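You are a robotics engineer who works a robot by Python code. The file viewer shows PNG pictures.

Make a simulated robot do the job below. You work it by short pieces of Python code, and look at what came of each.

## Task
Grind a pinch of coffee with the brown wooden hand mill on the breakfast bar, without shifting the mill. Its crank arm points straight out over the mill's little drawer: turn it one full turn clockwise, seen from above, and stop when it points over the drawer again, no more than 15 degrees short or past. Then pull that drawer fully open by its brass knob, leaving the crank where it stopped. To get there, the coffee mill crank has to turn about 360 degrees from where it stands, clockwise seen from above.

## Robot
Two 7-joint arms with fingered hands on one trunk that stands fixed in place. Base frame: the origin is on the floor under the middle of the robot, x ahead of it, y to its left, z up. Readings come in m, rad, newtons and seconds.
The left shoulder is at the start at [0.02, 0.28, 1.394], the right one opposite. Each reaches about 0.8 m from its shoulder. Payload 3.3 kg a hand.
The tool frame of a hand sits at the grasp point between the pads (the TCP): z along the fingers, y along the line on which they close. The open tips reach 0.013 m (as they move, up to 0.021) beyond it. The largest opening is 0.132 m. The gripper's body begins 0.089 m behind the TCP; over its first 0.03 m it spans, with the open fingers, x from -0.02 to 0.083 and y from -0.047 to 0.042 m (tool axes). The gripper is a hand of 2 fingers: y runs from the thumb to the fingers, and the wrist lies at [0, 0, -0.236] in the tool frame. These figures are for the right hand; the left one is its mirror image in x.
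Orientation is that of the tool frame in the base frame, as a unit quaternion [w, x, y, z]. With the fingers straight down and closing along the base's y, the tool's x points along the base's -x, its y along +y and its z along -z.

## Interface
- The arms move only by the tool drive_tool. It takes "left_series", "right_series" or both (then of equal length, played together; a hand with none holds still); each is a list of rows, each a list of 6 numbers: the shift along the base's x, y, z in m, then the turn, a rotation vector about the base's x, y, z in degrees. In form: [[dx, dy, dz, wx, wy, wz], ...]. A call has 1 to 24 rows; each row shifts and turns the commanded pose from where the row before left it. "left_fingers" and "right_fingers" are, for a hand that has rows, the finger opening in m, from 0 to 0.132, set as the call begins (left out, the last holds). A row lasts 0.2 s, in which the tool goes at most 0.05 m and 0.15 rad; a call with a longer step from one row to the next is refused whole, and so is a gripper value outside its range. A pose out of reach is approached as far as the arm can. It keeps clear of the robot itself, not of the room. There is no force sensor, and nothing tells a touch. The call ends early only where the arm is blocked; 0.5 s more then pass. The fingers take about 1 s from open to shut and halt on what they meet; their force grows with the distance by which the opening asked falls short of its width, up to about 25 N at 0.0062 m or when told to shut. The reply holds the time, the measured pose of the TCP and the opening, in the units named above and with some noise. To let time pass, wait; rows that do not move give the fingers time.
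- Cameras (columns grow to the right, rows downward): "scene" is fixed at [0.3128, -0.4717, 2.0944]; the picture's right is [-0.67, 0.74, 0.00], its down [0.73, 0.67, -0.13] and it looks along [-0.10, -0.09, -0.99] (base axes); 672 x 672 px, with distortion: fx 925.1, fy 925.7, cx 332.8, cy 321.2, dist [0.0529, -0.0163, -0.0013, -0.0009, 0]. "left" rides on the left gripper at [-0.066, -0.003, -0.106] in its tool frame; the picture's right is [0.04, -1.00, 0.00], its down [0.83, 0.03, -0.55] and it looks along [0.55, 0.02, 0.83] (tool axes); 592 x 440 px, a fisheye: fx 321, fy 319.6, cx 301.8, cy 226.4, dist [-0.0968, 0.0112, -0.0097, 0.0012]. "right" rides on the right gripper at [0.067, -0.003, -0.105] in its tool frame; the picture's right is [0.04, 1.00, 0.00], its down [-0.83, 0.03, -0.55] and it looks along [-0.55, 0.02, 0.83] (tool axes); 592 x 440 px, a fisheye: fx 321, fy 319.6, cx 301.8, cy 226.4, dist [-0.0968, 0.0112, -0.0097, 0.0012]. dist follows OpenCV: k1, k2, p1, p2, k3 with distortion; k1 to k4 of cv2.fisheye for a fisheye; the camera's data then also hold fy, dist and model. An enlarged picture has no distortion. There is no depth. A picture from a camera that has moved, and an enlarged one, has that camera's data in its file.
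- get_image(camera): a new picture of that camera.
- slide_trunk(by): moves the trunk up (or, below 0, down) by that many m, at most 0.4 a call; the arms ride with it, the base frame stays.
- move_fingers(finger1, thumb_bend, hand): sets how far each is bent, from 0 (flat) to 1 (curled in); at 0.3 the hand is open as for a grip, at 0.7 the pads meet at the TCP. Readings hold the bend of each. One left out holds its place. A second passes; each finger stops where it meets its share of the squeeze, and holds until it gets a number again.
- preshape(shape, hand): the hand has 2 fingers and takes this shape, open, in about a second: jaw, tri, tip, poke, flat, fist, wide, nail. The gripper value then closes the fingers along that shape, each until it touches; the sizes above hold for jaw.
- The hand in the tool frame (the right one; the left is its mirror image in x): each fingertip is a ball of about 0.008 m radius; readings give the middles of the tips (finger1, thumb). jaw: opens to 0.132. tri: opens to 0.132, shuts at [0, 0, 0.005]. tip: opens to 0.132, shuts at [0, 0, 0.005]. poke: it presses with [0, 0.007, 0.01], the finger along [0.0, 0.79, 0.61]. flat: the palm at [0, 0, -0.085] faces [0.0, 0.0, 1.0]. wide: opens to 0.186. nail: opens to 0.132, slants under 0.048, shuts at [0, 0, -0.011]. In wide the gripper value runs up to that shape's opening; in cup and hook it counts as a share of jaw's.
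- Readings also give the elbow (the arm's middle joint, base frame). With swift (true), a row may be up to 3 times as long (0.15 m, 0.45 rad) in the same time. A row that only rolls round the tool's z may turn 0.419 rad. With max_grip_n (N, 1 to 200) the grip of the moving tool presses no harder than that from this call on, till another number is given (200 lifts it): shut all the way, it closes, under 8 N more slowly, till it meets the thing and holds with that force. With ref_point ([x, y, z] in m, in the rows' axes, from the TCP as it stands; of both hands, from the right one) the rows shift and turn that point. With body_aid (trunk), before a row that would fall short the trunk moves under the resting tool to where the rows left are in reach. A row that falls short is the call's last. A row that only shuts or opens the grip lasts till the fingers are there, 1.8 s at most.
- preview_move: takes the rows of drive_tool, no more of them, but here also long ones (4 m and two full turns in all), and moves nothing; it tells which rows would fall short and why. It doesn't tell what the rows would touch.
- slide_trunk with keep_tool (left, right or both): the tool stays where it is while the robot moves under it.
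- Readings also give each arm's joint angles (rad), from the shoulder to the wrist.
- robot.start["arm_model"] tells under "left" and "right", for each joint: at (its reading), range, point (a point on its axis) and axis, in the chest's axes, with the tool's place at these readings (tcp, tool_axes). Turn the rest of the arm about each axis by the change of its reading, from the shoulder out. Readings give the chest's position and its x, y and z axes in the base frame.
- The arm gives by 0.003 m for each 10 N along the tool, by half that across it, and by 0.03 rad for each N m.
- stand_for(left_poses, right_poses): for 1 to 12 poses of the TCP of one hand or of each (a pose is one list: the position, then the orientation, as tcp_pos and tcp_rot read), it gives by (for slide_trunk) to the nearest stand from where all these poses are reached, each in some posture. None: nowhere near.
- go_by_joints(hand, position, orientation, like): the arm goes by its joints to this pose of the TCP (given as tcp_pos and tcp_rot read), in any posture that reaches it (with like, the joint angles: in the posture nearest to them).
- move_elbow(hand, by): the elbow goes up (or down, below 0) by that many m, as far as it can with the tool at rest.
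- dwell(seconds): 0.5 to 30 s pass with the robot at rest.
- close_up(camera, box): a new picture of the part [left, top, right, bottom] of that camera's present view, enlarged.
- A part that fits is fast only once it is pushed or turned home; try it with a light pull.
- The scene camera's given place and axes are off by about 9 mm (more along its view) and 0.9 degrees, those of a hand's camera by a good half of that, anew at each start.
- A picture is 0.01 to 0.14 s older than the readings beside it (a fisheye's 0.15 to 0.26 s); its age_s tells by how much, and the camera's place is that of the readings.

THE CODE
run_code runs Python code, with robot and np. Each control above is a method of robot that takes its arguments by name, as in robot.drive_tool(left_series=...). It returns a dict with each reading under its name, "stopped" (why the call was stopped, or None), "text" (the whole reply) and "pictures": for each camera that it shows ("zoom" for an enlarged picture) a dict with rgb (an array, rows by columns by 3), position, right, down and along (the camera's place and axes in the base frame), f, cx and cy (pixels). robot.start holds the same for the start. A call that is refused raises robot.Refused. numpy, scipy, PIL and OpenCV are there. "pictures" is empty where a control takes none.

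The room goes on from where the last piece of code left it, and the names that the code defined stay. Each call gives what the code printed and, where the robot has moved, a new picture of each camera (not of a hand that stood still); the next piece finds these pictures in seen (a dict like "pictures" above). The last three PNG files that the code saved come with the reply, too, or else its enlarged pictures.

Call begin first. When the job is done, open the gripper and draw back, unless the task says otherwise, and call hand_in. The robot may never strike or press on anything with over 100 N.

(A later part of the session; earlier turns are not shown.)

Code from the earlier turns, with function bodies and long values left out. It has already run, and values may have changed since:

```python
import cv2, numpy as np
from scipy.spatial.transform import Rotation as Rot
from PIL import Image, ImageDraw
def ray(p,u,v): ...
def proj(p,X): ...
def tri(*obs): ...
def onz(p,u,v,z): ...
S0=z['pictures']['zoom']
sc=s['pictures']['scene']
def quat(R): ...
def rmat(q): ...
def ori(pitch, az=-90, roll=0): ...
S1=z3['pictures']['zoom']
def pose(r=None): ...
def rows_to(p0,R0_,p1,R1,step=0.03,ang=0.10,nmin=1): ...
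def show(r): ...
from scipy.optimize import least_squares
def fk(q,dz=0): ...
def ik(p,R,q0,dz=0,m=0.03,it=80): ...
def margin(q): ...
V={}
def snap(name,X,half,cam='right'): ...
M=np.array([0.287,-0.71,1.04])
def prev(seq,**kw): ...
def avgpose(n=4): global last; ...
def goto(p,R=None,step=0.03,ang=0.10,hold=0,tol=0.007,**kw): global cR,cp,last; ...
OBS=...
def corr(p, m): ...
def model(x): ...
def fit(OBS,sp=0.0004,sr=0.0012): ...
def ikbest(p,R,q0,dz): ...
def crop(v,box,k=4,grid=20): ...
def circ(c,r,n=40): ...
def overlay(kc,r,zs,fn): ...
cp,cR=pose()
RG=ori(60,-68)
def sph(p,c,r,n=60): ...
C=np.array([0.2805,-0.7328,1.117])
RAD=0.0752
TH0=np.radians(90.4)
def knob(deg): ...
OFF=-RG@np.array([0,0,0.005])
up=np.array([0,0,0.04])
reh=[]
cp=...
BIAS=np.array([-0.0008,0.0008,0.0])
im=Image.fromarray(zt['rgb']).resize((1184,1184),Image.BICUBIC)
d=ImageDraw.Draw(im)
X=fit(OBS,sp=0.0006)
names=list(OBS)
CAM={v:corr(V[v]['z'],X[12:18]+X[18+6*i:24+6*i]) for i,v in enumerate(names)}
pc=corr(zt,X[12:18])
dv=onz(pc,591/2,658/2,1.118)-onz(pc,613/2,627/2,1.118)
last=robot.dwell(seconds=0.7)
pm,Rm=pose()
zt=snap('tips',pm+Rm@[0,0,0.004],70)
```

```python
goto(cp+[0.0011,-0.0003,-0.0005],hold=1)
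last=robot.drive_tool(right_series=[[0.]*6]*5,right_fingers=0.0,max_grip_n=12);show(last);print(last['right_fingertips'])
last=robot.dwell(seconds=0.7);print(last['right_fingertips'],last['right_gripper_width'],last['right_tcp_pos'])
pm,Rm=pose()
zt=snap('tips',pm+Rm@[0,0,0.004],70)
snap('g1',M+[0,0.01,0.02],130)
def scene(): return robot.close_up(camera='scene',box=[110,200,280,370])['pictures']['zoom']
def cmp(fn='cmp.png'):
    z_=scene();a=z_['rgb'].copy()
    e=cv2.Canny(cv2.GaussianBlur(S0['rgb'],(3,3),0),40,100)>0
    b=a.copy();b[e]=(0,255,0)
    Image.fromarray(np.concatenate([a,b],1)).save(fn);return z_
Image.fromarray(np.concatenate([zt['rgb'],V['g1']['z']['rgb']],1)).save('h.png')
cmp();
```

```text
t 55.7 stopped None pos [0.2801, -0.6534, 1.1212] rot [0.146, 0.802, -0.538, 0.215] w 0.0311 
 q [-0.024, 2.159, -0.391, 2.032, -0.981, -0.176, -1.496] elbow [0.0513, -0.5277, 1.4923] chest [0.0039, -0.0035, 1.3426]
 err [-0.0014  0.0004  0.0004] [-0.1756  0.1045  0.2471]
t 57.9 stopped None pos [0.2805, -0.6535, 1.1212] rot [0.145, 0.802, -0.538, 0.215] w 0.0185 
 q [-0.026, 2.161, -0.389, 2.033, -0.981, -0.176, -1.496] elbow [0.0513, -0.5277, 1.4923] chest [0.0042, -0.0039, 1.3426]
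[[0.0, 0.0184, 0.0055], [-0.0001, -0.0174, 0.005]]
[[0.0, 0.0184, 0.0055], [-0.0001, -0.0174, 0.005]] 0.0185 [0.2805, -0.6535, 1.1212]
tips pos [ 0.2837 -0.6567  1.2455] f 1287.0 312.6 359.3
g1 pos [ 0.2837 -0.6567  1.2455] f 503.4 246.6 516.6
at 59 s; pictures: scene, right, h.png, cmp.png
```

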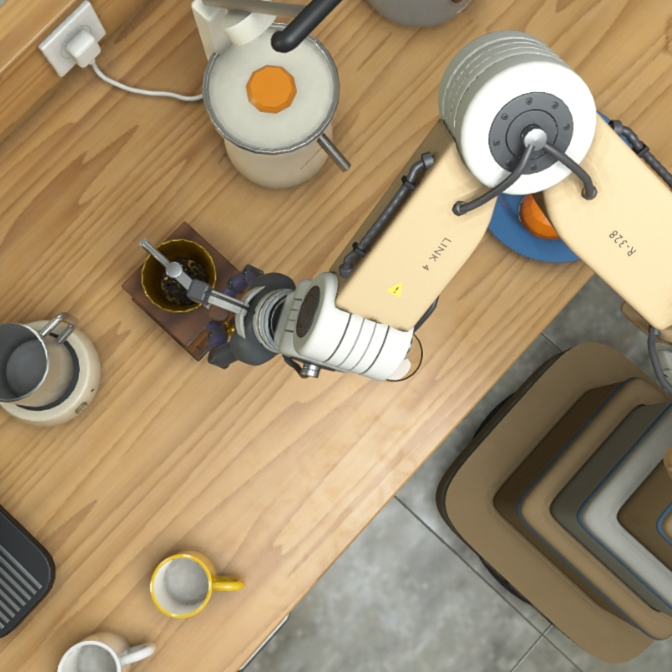

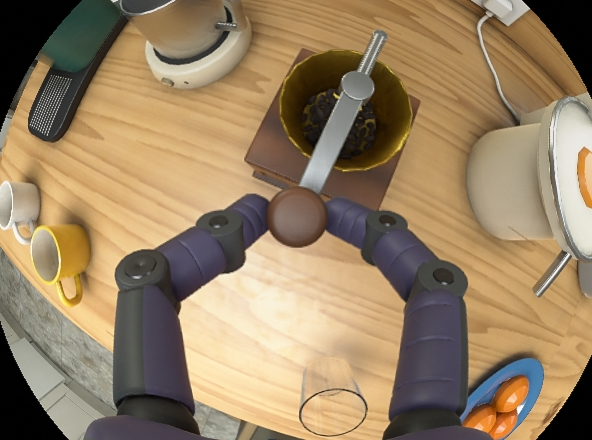

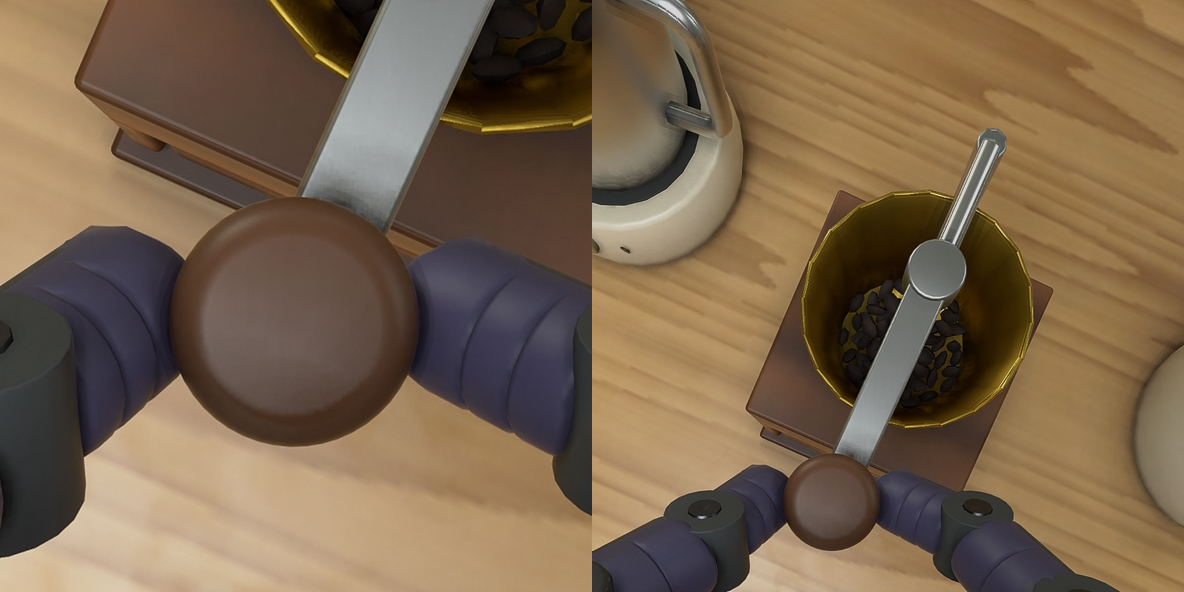

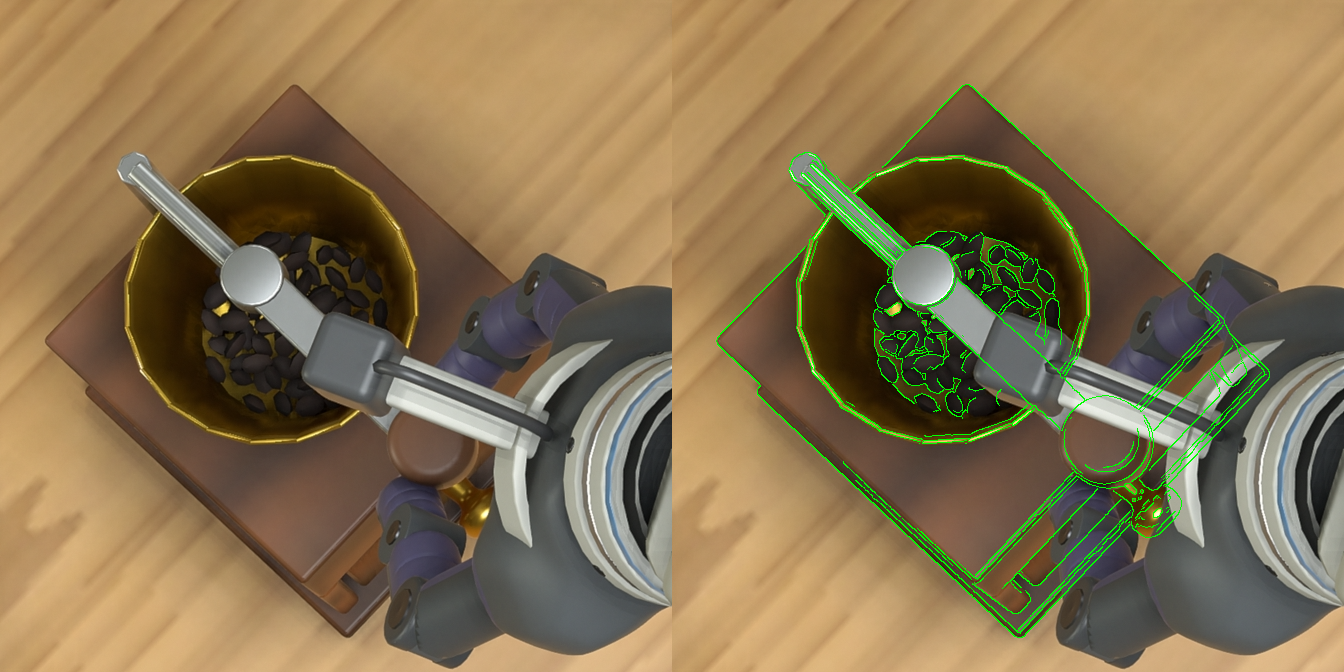

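```python
rowsL=[[0.003,-0.003,-0.005,0,0,90/12]]*12
r=robot.preview_move(left_series=rowsL);print(r['text'])
if 'every row is in reach' in r['text']:
    last=robot.drive_tool(left_series=rowsL);show(last);print(last['left_tcp_pos'],last['left_tcp_rot'])
    snap('L',knob(0)+[0,0,-0.01],36,cam='left')
```

```text
left hand would fall short: row 10, 11, 12 (row 10: the arm would meet the robot's body; short by 0.007 m and 0.122 rad; no clear posture reaches the last pose from here; it does with the tool turned by [-0.192, -0.192, 0.0] rad about the base axes; with body_aid the robot looks for a place from which the rows are in reach)
left fingertips at the last pose, as now bent (base frame): [[0.244, -0.046, 1.28], [0.393, -0.046, 1.28]]
at 59 s; pictures: scene
```

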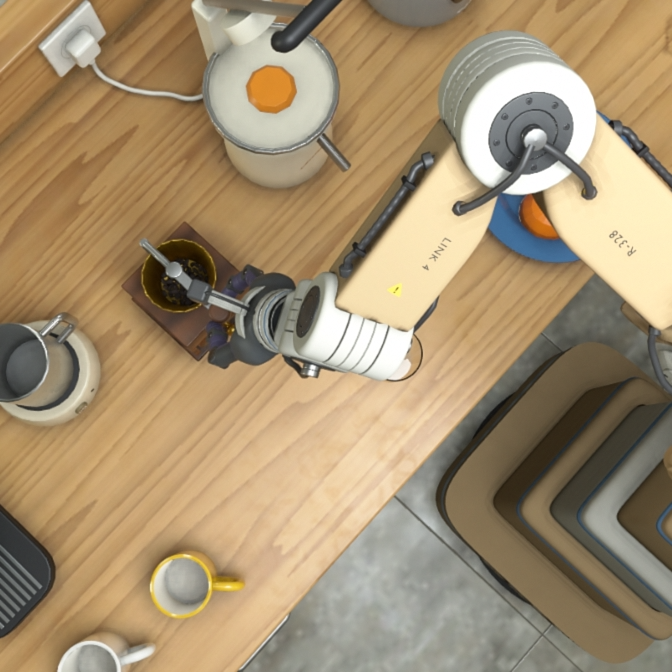

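```python
lp=np.array(last['left_tcp_pos']);lR=rmat(last['left_tcp_rot'])
lR1=Rot.from_euler('x',-30,degrees=True).as_matrix()@Rot.from_euler('z',85,degrees=True).as_matrix()@lR
lp1=np.array([0.37,-0.10,1.27])
rowsL=rows_to(lp,lR,lp1,lR1,step=0.02,ang=0.09)
r=robot.preview_move(left_series=rowsL);print(len(rowsL),r['text'])
if 'every row is in reach' in r['text']:
    last=robot.drive_tool(left_series=rowsL+[[0.]*6]*2);show(last);print(last['left_tcp_pos'],last['left_tcp_rot'])
    snap('L',knob(0)+[0,0,-0.01],36,cam='left')
```

```text
18 every row is in reach
left fingertips at the last pose, as now bent (base frame): [[0.295, -0.096, 1.263], [0.443, -0.107, 1.27]]
t 63.3 stopped None pos [0.2803, -0.6529, 1.121] rot [0.146, 0.802, -0.538, 0.215] w 0.0185 
 q [-0.023, 2.161, -0.393, 2.033, -0.981, -0.176, -1.496] elbow [0.0529, -0.5275, 1.4958] chest [0.0051, -0.0036, 1.3418]
[0.3699, -0.0991, 1.271] [-0.175, -0.653, 0.712, -0.191]
L pos [0.3774 0.0093 1.3293] f 2208.4 424.2 -46.0
at 63 s; pictures: scene, left, 117_zoom.png
```

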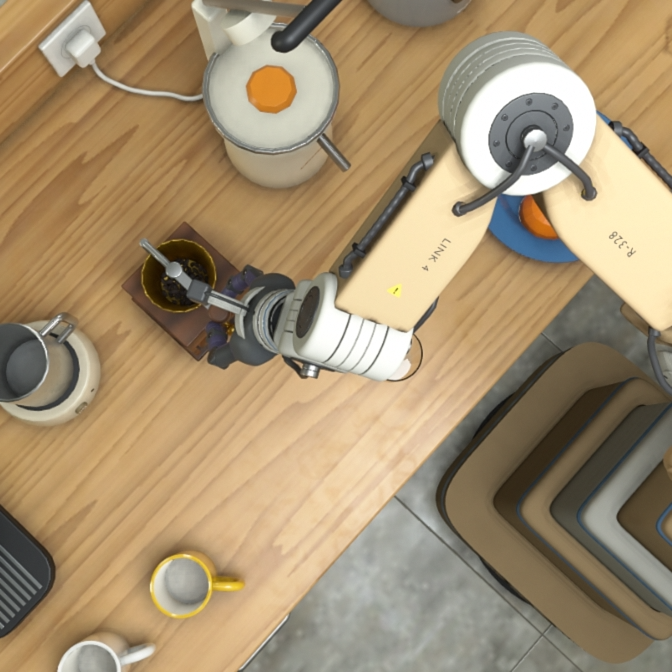

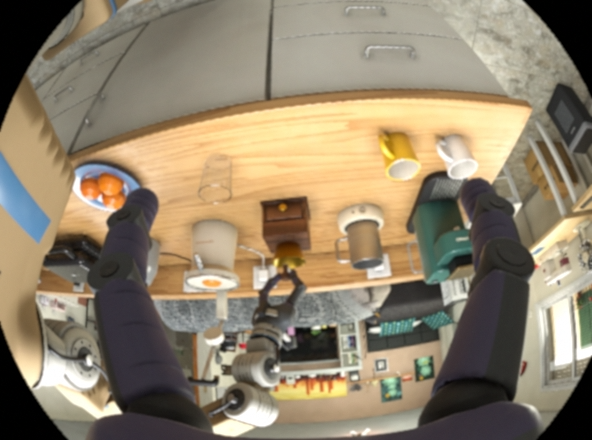

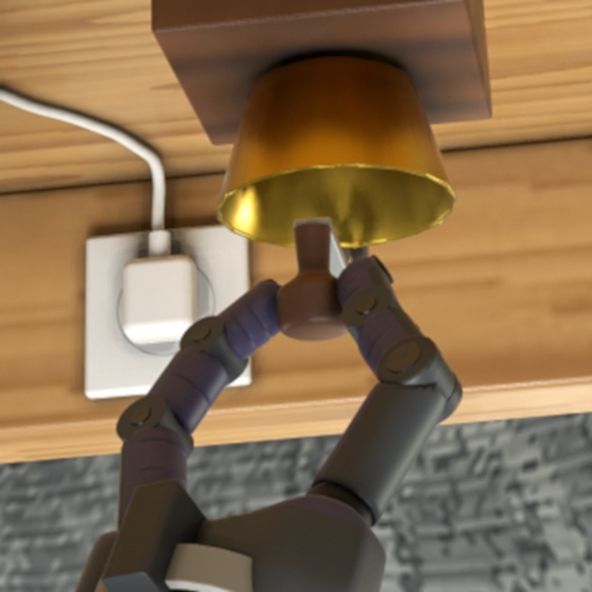

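```python
def lview(name,Xp=None,half=36):
    zz=snap(name,knob(0)+[0,0,-0.01] if Xp is None else Xp,half,cam='left');return zz['rgb'][::-1,::-1]
last=robot.drive_tool(right_series=[[0.]*6]*5,right_fingers=0.032)
goto(cp+[0,0,0.004],hold=2)
a=lview('L1',half=24)
last=robot.drive_tool(right_series=[[0.]*6]*5,right_fingers=0.0,max_grip_n=12);show(last);print(last['right_fingertips'])
b=lview('L2',half=24)
Image.fromarray(np.concatenate([a,b],1)).save('l.png')
pm,Rm=pose()
zt=snap('tips',pm+Rm@[0,0,0.004],70)
snap('g1',M+[0,0.01,0.02],130)
Image.fromarray(np.concatenate([zt['rgb'],V['g1']['z']['rgb']],1)).save('h.png')
cmp();
```

```text
t 66.2 stopped None pos [0.2799, -0.6524, 1.125] rot [0.145, 0.802, -0.538, 0.216] w 0.0304 
 q [-0.016, 2.168, -0.391, 2.033, -0.984, -0.166, -1.497] elbow [0.0488, -0.5283, 1.4995] chest [0.0049, -0.0031, 1.3418]
 err [-0.0016  0.0014  0.0002] [-0.1457 -0.0492  0.2883]
L1 pos [0.3773 0.0095 1.3293] f 2208.4 422.2 -40.5
t 68.2 stopped None pos [0.2803, -0.6538, 1.1241] rot [0.146, 0.802, -0.538, 0.215] w 0.0182 
 q [-0.016, 2.168, -0.389, 2.033, -0.984, -0.166, -1.496] elbow [0.0488, -0.5283, 1.4995] chest [0.0049, -0.0037, 1.3418]
[[0.0, 0.0177, 0.0046], [-0.0004, -0.0167, 0.0037]]
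L2 pos [0.3774 0.0093 1.3293] f 2208.4 422.2 -40.5
tips pos [ 0.284  -0.6553  1.2486] f 1284.5 299.5 372.2
g1 pos [ 0.284  -0.6553  1.2486] f 501.1 243.6 519.2
at 68 s; pictures: scene, right, l.png, h.png, cmp.png
```

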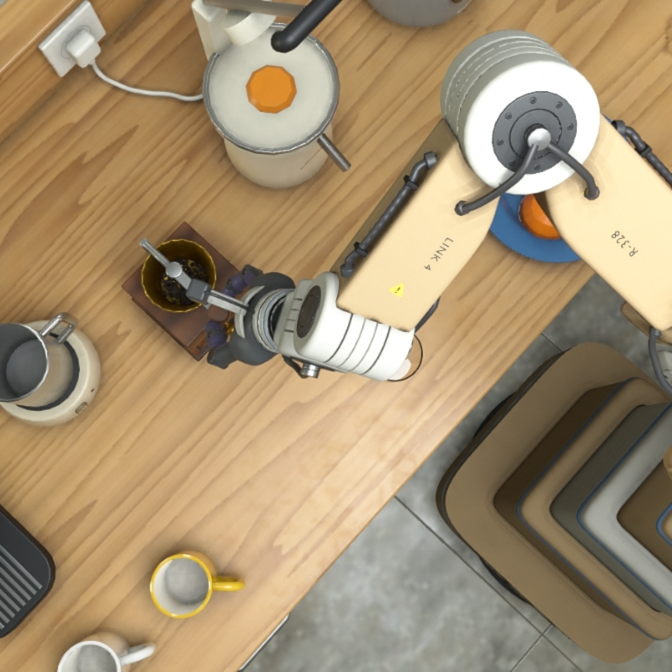

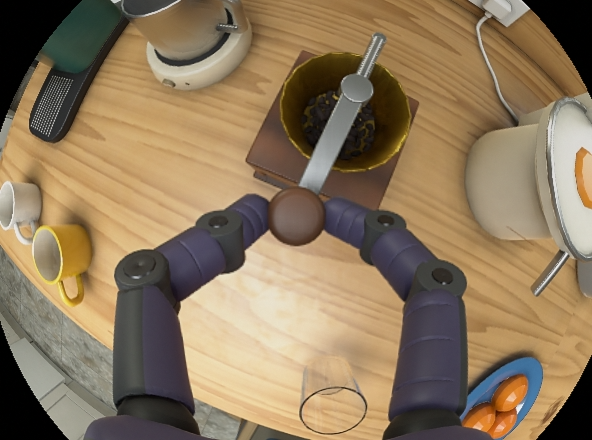

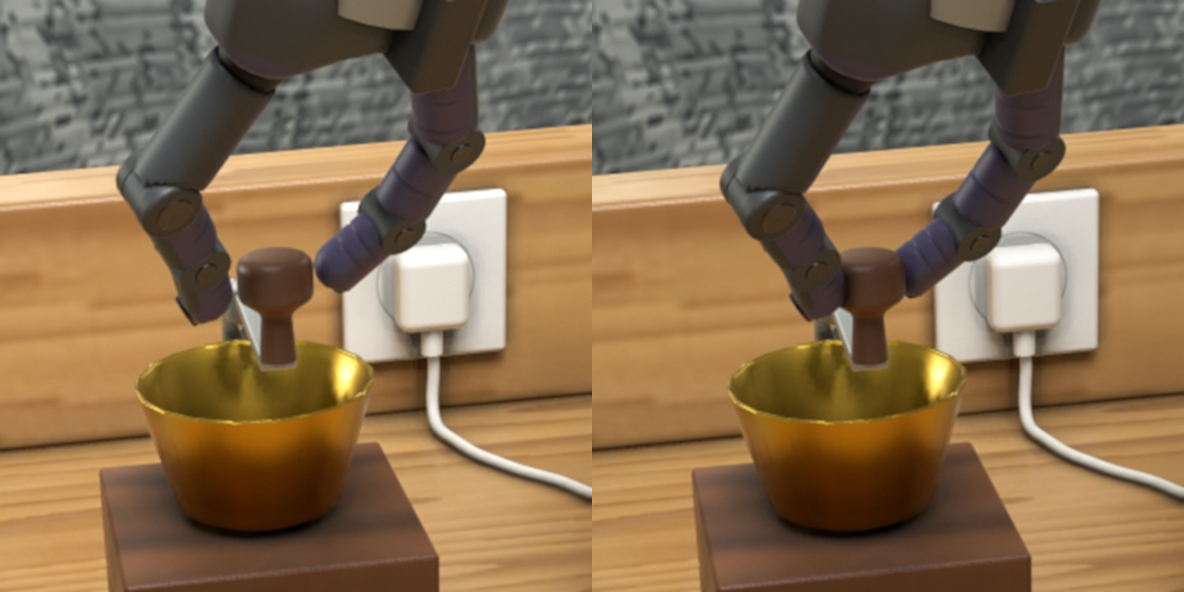

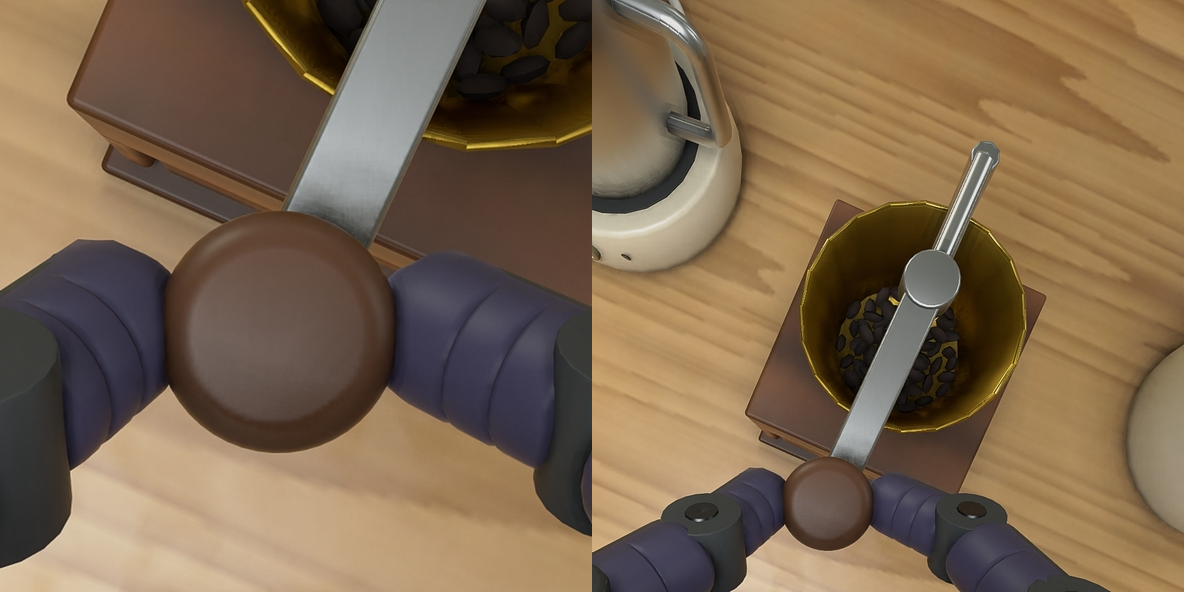

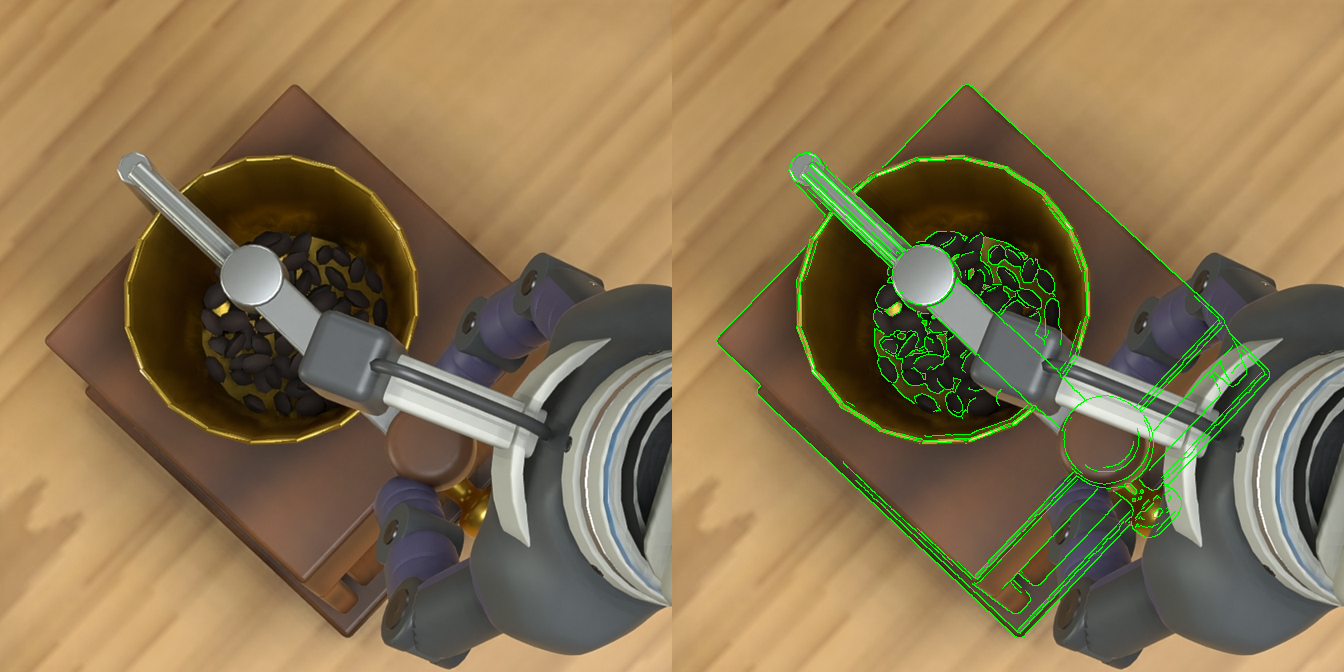

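```python
A_=np.radians([r_[0] for r_ in reh]);E_=np.array([r_[1] for r_ in reh])
Bm=lambda a:np.stack([np.ones_like(a),np.cos(a),np.sin(a)],-1)
co=np.linalg.lstsq(Bm(A_),E_,rcond=None)[0];print(co*1000)
ang=1.2
ffe=lambda a:Bm(np.array(np.radians(a)))@co
BASE=cp+np.array([0,0,-0.001])-knob(ang)+ffe(ang)
def crank(to,step=2.5):
    global ang,cp,last
    n=int(np.ceil(abs(to-ang)/step));pts=[cp]+[BASE+knob(a)-ffe(a) for a in np.linspace(ang,to,n+1)[1:]]
    rows=[list(map(float,np.r_[pts[i+1]-pts[i],0,0,0])) for i in range(n)]
    last=robot.drive_tool(right_series=rows);cp=pts[-1];ang=to
    pm,Rm=pose();er=np.degrees(Rot.from_matrix(Rm@cR.T).as_rotvec())
    print(to,'err mm',((pm-cp-ffe(to))*1000).round(1),er.round(2),'w',last['right_gripper_width'],last['right_fingertips'],last['stopped'])
    if last['stopped'] or np.linalg.norm(pm-cp)>0.007: print(last['text']);raise RuntimeError
LREF=snap('Lref',[0.28,-0.70,1.01],45,cam='left')['rgb'].copy()
def check():
    z_=scene();a=z_['rgb'].copy()
    e=cv2.Canny(cv2.GaussianBlur(S0['rgb'],(3,3),0),40,100)>0;a[e]=(0,255,0)
    l=snap('Lnow',[0.28,-0.70,1.01],45,cam='left')['rgb'].copy()
    e=cv2.Canny(LREF,30,70)>0;l[e]=(0,255,0)
    pm,Rm=pose();t=snap('tips',pm+Rm@[0,0,0.004],140)['rgb']
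    W=Image.new('RGB',(672+592*2,672));W.paste(Image.fromarray(a),(0,0));W.paste(Image.fromarray(l[::-1,::-1]),(672,0));W.paste(Image.fromarray(t),(672+592,0));W.save('chk.png')
crank(20,2.0);check()
```

```text
[[-0.7302  0.7237 -0.1968]
 [-0.1147 -0.2555  0.2539]
 [ 0.8242 -0.8939 -0.521 ]]
Lref pos [0.3774 0.0093 1.3293] f 2043.6 407.2 191.3
20 err mm [-1.  -0.8  0.7] [-0.26  0.22 -0.22] w 0.0182 [[0.0, 0.0177, 0.0046], [-0.0004, -0.0167, 0.0037]] None
Lnow pos [0.377  0.0093 1.3293] f 2043.6 407.2 191.3
tips pos [ 0.3062 -0.662   1.2488] f 546.2 313.5 330.5
at 71 s; pictures: scene, right, chk.png
```

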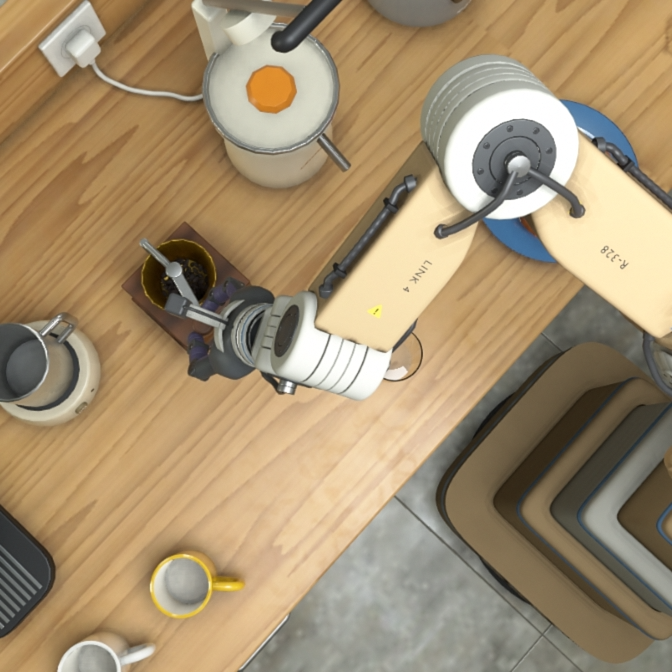

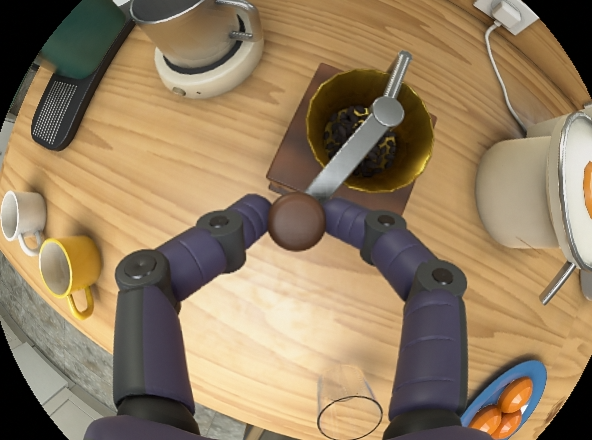

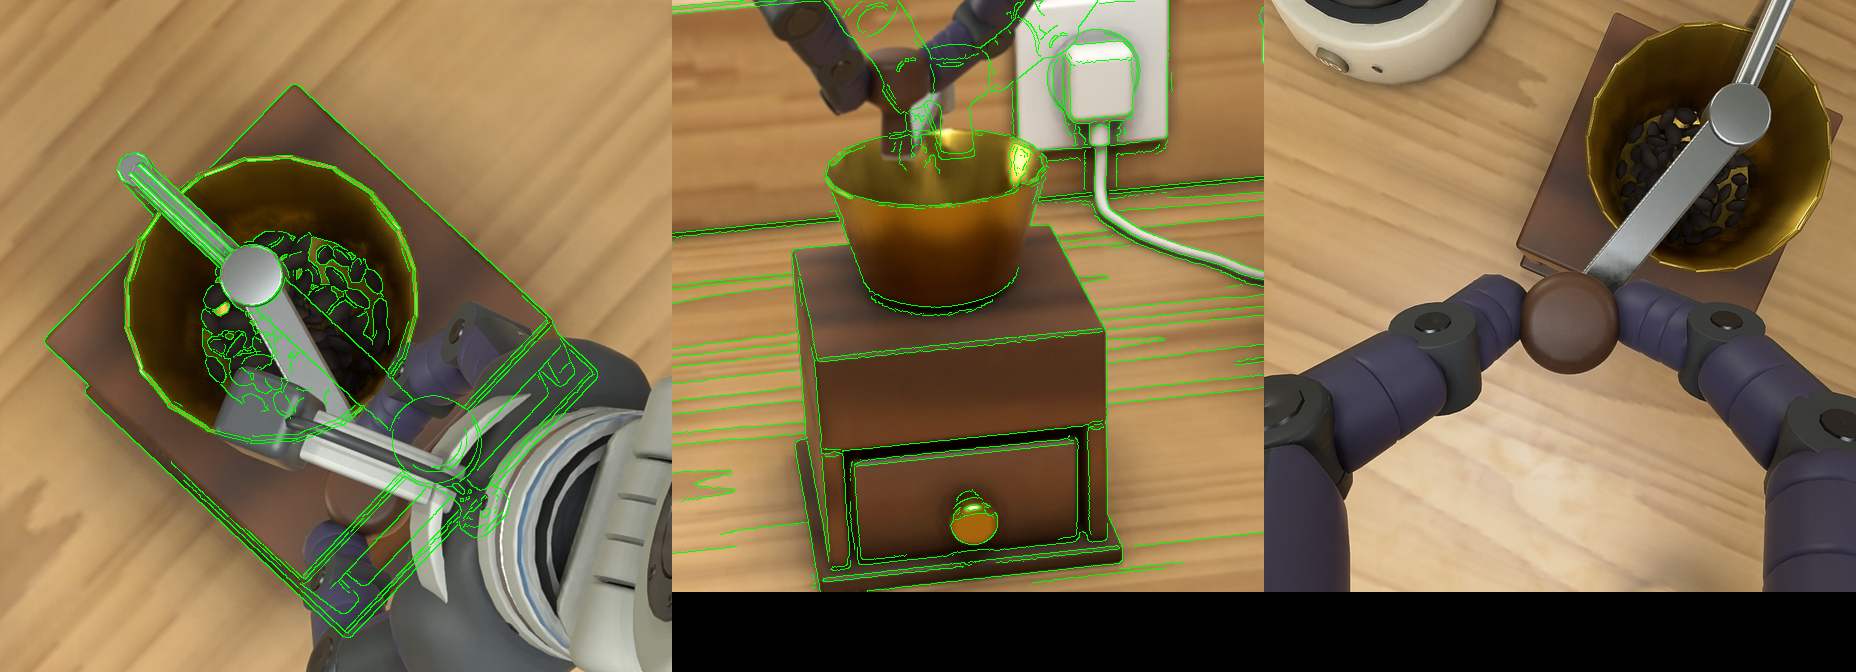

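```python
from scipy.ndimage import map_coordinates,gaussian_filter
def findknob(zz,c0,r0):
    im=gaussian_filter(zz['rgb'].astype(float),(1,1,0));th=np.linspace(0,2*np.pi,90,endpoint=False)
    gy,gx=np.gradient(im,axis=(0,1))
    def sc(c,r):
        xs=c[0]+r*np.cos(th);ys=c[1]+r*np.sin(th);g=0
        for ch in range(3):
            g=g+(map_coordinates(gx[...,ch],[ys,xs],order=1)*np.cos(th)+map_coordinates(gy[...,ch],[ys,xs],order=1)*np.sin(th))**2
        return np.minimum(np.sqrt(g),8).mean()
    best=max(((sc((c0[0]+dx,c0[1]+dy),r0+dr),dx,dy,dr) for dx in range(-24,25,3) for dy in range(-60,61,3) for dr in (-3,0,3)))
    c=np.array(c0)+best[1:3];r=r0+best[3]
    best=max(((sc(c+[dx,dy],r+dr),dx,dy,dr) for dx in np.arange(-3,3.1,1) for dy in np.arange(-3,3.1,1) for dr in (-2,-1,0,1,2)))
    return c+best[1:3],r+best[3]
def grip():
    zz=robot.close_up(camera='right',box=[227,146,367,286])['pictures']['zoom']
    c,r=findknob(zz,(296,300),122)
    pc=corr(zz,X[12:18]);K=onz(pc,c[0],c[1],1.1215);pm,Rm=pose();mid=pm+Rm@[0,0,0.005]
    print('  knob px',c,r,'knob',K,'r',np.linalg.norm((K-C)[:2]).round(4),'angle',(np.degrees(TH0-np.arctan2(K[1]-C[1],K[0]-C[0]))%360).round(1),'off mm',((K-mid)[:2]*1000).round(1))
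    return zz,c,r
zz,c,r=grip()
crank(40,2.5);zz,c,r=grip();check()
im=Image.fromarray(zz['rgb']);ImageDraw.Draw(im).ellipse([c[0]-r,c[1]-r,c[0]+r,c[1]+r],outline=(0,255,0));im.save('k.png')
```

```text
knob px [298. 322.] 121 knob [ 0.3022 -0.6608  1.1215] r 0.0752 angle 17.2 off mm [-2.6 -0. ]
40 err mm [-2.7 -0.8  0.3] [-0.2   0.22  0.05] w 0.0169 [[0.0, 0.0177, 0.0046], [0.0002, -0.0141, 0.0045]] None
  knob px [312. 363.] 127 knob [ 0.3219 -0.671   1.1215] r 0.0744 angle 34.2 off mm [-3.9  2.7]
Lnow pos [0.3772 0.0093 1.3294] f 2043.6 407.2 191.3
tips pos [ 0.3292 -0.6753  1.2486] f 548.7 305.8 325.3
at 73 s; pictures: scene, right, chk.png, k.png
```

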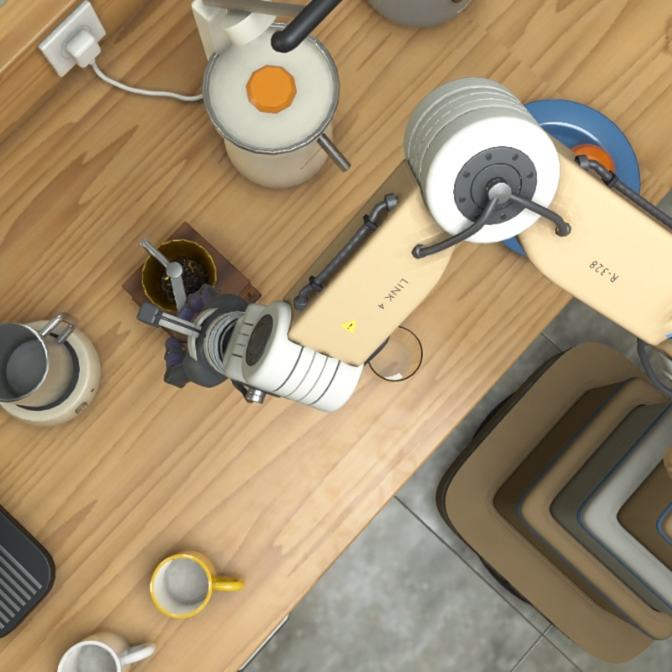

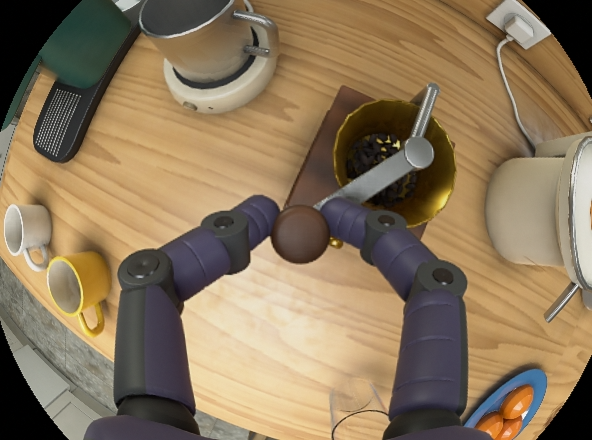

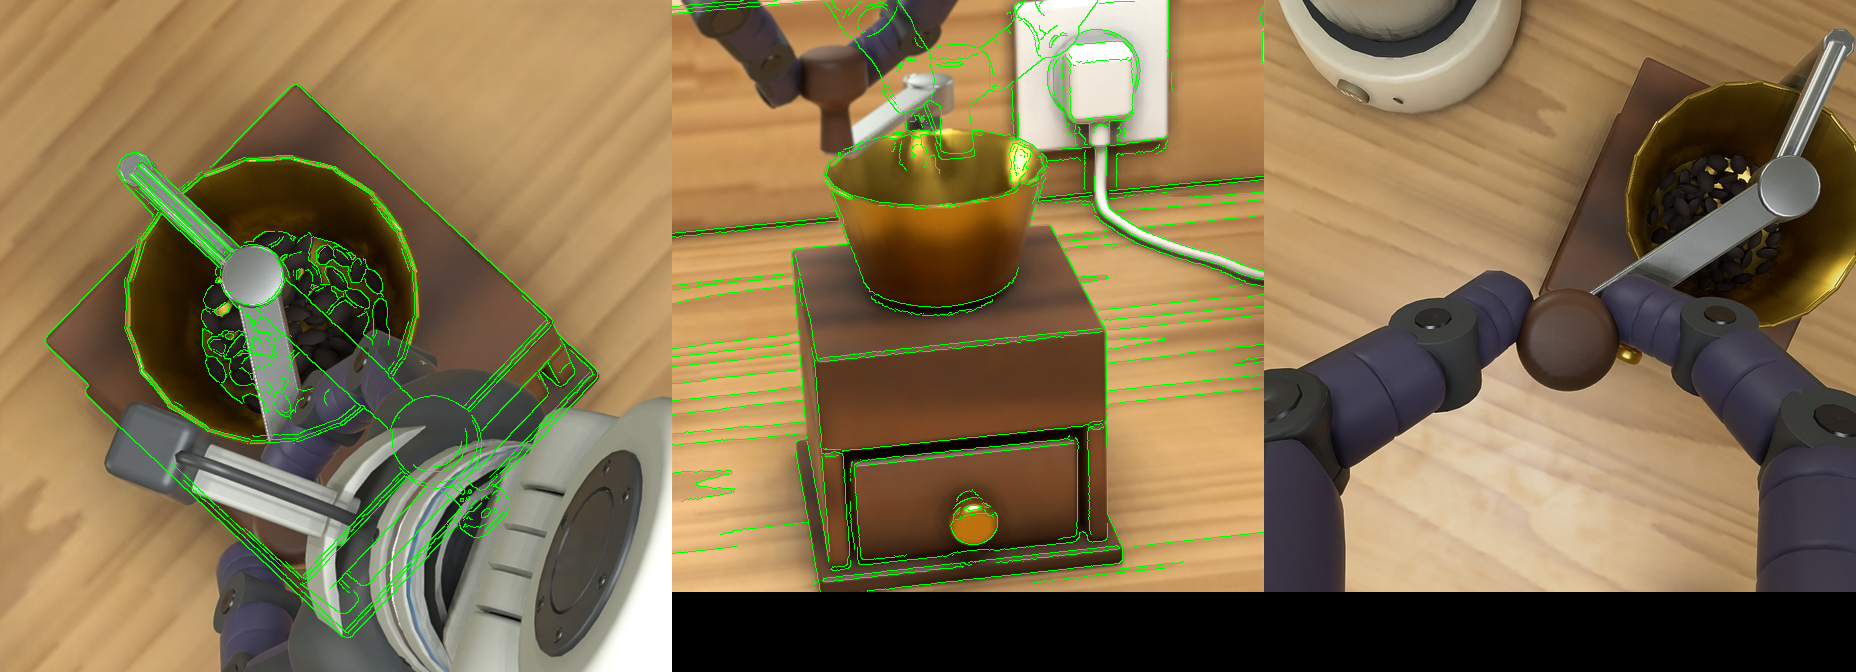

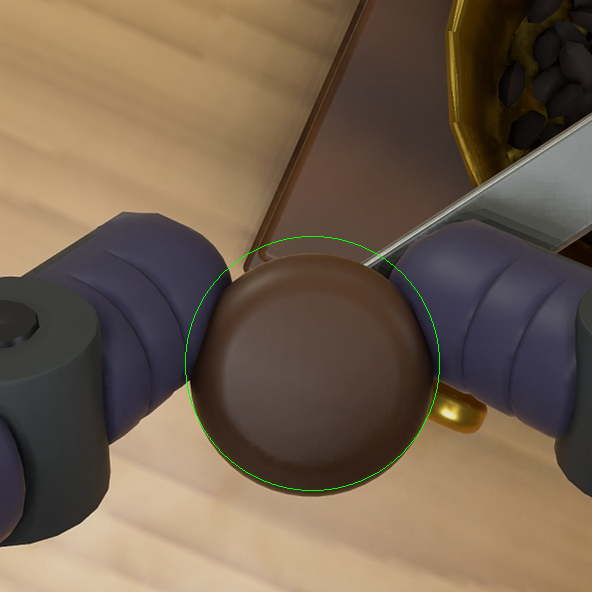

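```python
last=robot.drive_tool(right_series=[[0.]*6]*6,right_fingers=0.056);show(last)
goto(cp+[0,0,0.03],step=0.01,hold=2)
print(last['right_fingertips'],last['right_gripper_width'])
def crank_angle_scene(u,v):
    # knob top pixel in the standard scene zoom -> clockwise angle from the start
    k=onz(S0,u,v,1.1218)-onz(S0,252,275,1.0925);k0=onz(S0,435,440,1.1218)-onz(S0,252,275,1.0925)
    return np.degrees(np.arctan2(k0[1],k0[0])-np.arctan2(k[1],k[0]))%360
check()
```

```text
t 74.7 stopped None pos [0.3269, -0.669, 1.1244] rot [0.145, 0.802, -0.539, 0.215] w 0.0562 
 q [-0.267, 2.164, -0.185, 1.815, -0.962, -0.091, -1.546] elbow [0.0893, -0.5221, 1.4889] chest [0.0052, -0.0034, 1.3411]
t 76.1 stopped None pos [0.325, -0.6698, 1.1542] rot [0.145, 0.802, -0.539, 0.215] w 0.0562 
 q [-0.195, 2.211, -0.194, 1.805, -1.0, -0.017, -1.569] elbow [0.0804, -0.5188, 1.5047] chest [0.0051, -0.0034, 1.3411]
 err [-0.0029  0.0007 -0.    ] [-0.0593  0.026   0.1799]
[[0.0005, 0.0357, 0.0056], [0.0, -0.0374, 0.0049]] 0.0562
Lnow pos [0.3773 0.0093 1.3293] f 2043.6 407.2 191.3
tips pos [ 0.3284 -0.6733  1.28  ] f 546.9 303.1 330.3
at 76 s; pictures: scene, right, chk.png
```

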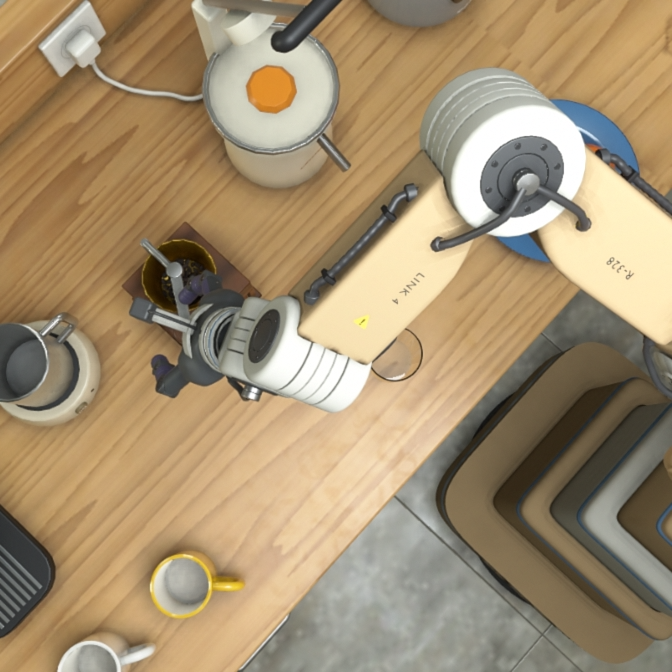

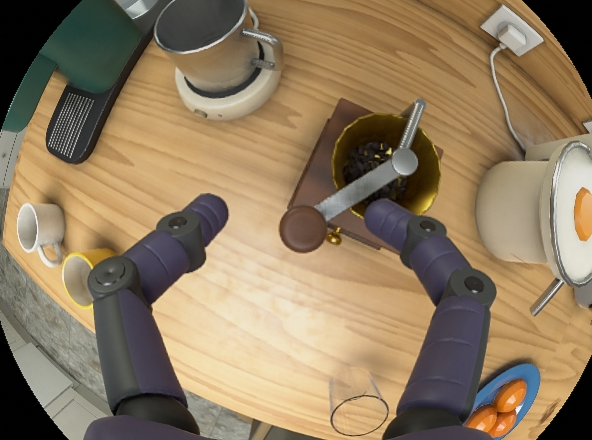

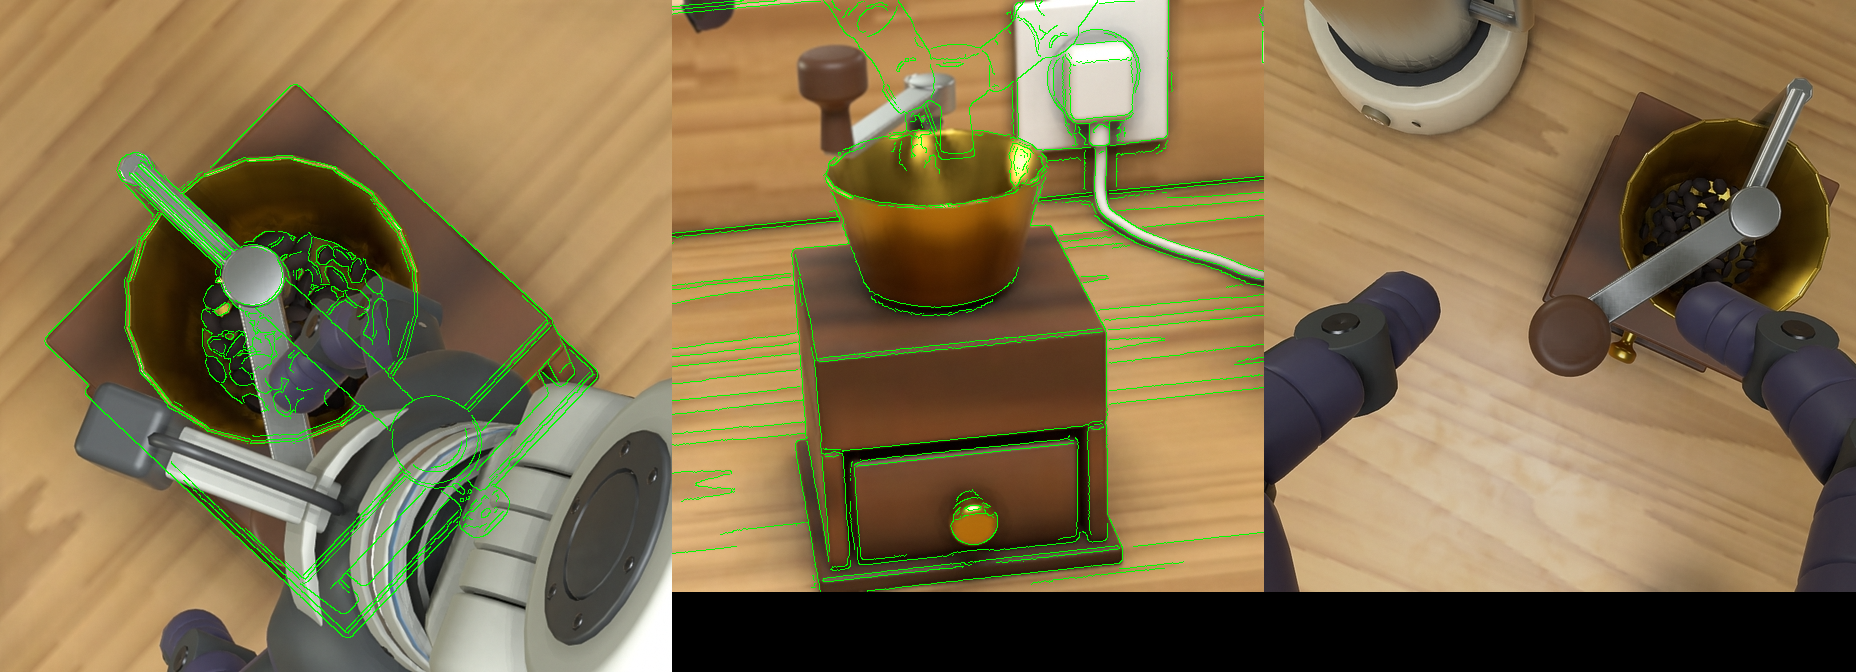

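```python
pe=corr(V['e']['full'],X[12:18]);pd=corr(V['d']['full'],X[12:18]);pg=corr(V['g0']['full'],X[12:18]);pa=corr(V['a']['full'],X[12:18])
print('cone',tri((sc,272,89),(pa,545,78),(pd,546,179),(pe,551,184)))
# juicer rim circle: fit centre, radius and height to outline points
def fitring(obs,x0):
    def res(x): return [np.linalg.norm(onz(p,u,v,x[2])[:2]-x[:2])-x[3] for p,u,v in obs]
    so=least_squares(res,x0);print(so.x,np.abs(so.fun).max());return so.x
fitring([(sc,204,90),(sc,339,87),(sc,272,153),(sc,224,140),(sc,320,137),(pe,501,175),(pe,541,114),(pe,549,260),(pe,584,195),(pa,499,42),(pa,560,137),(pa,517,26),(pd,498,165),(pd,542,247),(pd,530,112)],[0.07,-0.77,1.1,0.07])
fitring([(pd,99,122),(pd,145,79),(pd,181,115),(pd,135,165),(pa,163,5),(pa,190,17),(sc,48,360),(sc,10,402),(sc,10,324),(pe,139,28),(pe,168,50),(pe,214,8)],[0.48,-0.78,1.07,0.04])
Image.fromarray(snap('J',[0.12,-0.76,1.15],70,cam='left')['rgb'][::-1,::-1]).save('j.png')
```

```text
cone (array([ 0.0624, -0.7971,  1.0847]), array([0.0044, 0.0041, 0.0035, 0.0024]))
[ 0.06   -0.7986  1.0807  0.0784] 0.006592897053930347
[ 0.4866 -0.8044  1.0496  0.0454] 0.005486648601046723
J pos [0.3773 0.0093 1.3293] f 1079.7 593.5 -32.8
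at 76 s; pictures: j.png
```

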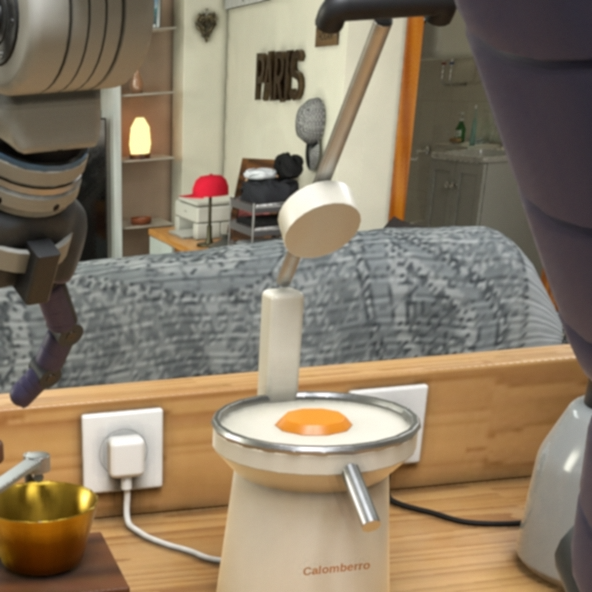

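```python
J=V['J']['z']
H0,e_=tri((S1,290,93),(J,591-330,591-17));print('handle end',H0,e_)
H1,e_=tri((S1,345,30),(J,591-382,591-15));print('handle mid',H1,e_)
print('cup',tri((S1,215,50),(J,591-320,591-215)))
CT=np.array([0.2801,-0.7313,1.120])
def uvec(a): t=TH0-np.radians(a);return np.array([np.cos(t),np.sin(t),0])
def tvec(a): t=TH0-np.radians(a);return np.array([np.sin(t),-np.cos(t),0])
def push_tcp(a,who,w,R,d=0.0195):
    tip=np.array([0,(1 if who=='f' else -1)*(w/2+0.008),0.005])
    return CT+RAD*uvec(a)-d*tvec(a)-R@tip
def segd(P,A,B):
    t=np.clip((P-A)@(B-A)/((B-A)@(B-A)),0,1);return np.linalg.norm(P-A-t*(B-A))
def clear(p,R,q0):
    q,ok=ik(p,R,q0,-0.052);t,Rt,pts,axs=fk(q,-0.052)
    ch=[pts[2],pts[3],pts[4],pts[5],t-0.09*Rt[:,2]]
    return ok,margin(q).min().round(2),np.array([segd(H0,ch[i],ch[i+1]) for i in range(4)]).round(3),q
q=np.array(last['right_joint angles'])
for a in range(180,300,20): print('rehearsal',a,clear(knob(a)+OFF+up,RG,np.array([0.3,2.2,-0.8,1.7,-0.83,0.05,-1.98]))[:3])
for az in (-68,-85):
  for w in (0.056,0.036):
    for a in range(190,280,20): print(az,w,a,clear(push_tcp(a,'t',w,ori(60,az)),ori(60,az),np.array([0.3,2.2,-0.8,1.7,-0.83,0.05,-1.98]))[:3])
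```

```text
handle end [ 0.0893 -0.7307  1.3501] [0.0036 0.0036]
handle mid [ 0.0559 -0.7323  1.349 ] [0.0043 0.0043]
cup (array([ 0.0574, -0.8123,  1.2238]), array([0.0058, 0.0058]))
rehearsal 180 (True, np.float64(0.51), array([0.221, 0.164, 0.151, 0.151]))
rehearsal 200 (True, np.float64(0.48), array([0.231, 0.152, 0.128, 0.128]))
rehearsal 220 (True, np.float64(0.43), array([0.247, 0.145, 0.112, 0.11 ]))
rehearsal 240 (True, np.float64(0.38), array([0.264, 0.149, 0.109, 0.105]))
rehearsal 260 (True, np.float64(0.33), array([0.279, 0.162, 0.121, 0.113]))
rehearsal 280 (True, np.float64(0.3), array([0.288, 0.182, 0.143, 0.131]))
-68 0.056 190 (True, np.float64(0.59), array([0.205, 0.123, 0.12 , 0.122]))
-68 0.056 210 (True, np.float64(0.55), array([0.217, 0.108, 0.095, 0.097]))
-68 0.056 230 (True, np.float64(0.48), array([0.236, 0.098, 0.078, 0.079]))
-68 0.056 250 (True, np.float64(0.42), array([0.255, 0.103, 0.075, 0.075]))
-68 0.056 270 (True, np.float64(0.36), array([0.273, 0.119, 0.089, 0.088]))
-68 0.036 190 (True, np.float64(0.59), array([0.203, 0.131, 0.13 , 0.132]))
-68 0.036 210 (True, np.float64(0.55), array([0.215, 0.115, 0.105, 0.107]))
-68 0.036 230 (True, np.float64(0.49), array([0.233, 0.106, 0.087, 0.088]))
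-68 0.036 250 (True, np.float64(0.43), array([0.252, 0.109, 0.084, 0.084]))
-68 0.036 270 (True, np.float64(0.37), array([0.269, 0.124, 0.096, 0.096]))
-85 0.056 190 (True, np.float64(0.45), array([0.202, 0.156, 0.157, 0.157]))
-85 0.056 210 (True, np.float64(0.49), array([0.21 , 0.143, 0.133, 0.133]))
-85 0.056 230 (True, np.float64(0.51), array([0.224, 0.135, 0.115, 0.115]))
-85 0.056 250 (True, np.float64(0.46), array([0.241, 0.137, 0.11 , 0.109]))
-85 0.056 270 (True, np.float64(0.41), array([0.256, 0.149, 0.121, 0.118]))
-85 0.036 190 (True, np.float64(0.44), array([0.202, 0.162, 0.167, 0.167]))
-85 0.036 210 (True, np.float64(0.47), array([0.207, 0.148, 0.142, 0.142]))
-85 0.036 230 (True, np.float64(0.51), array([0.22 , 0.141, 0.124, 0.124]))
-85 0.036 250 (True, np.float64(0.47), array([0.236, 0.143, 0.118, 0.117]))
-85 0.036 270 (True, np.float64(0.43), array([0.251, 0.154, 0.127, 0.124]))
at 76 s; pictures: none, as the robot has not moved
```

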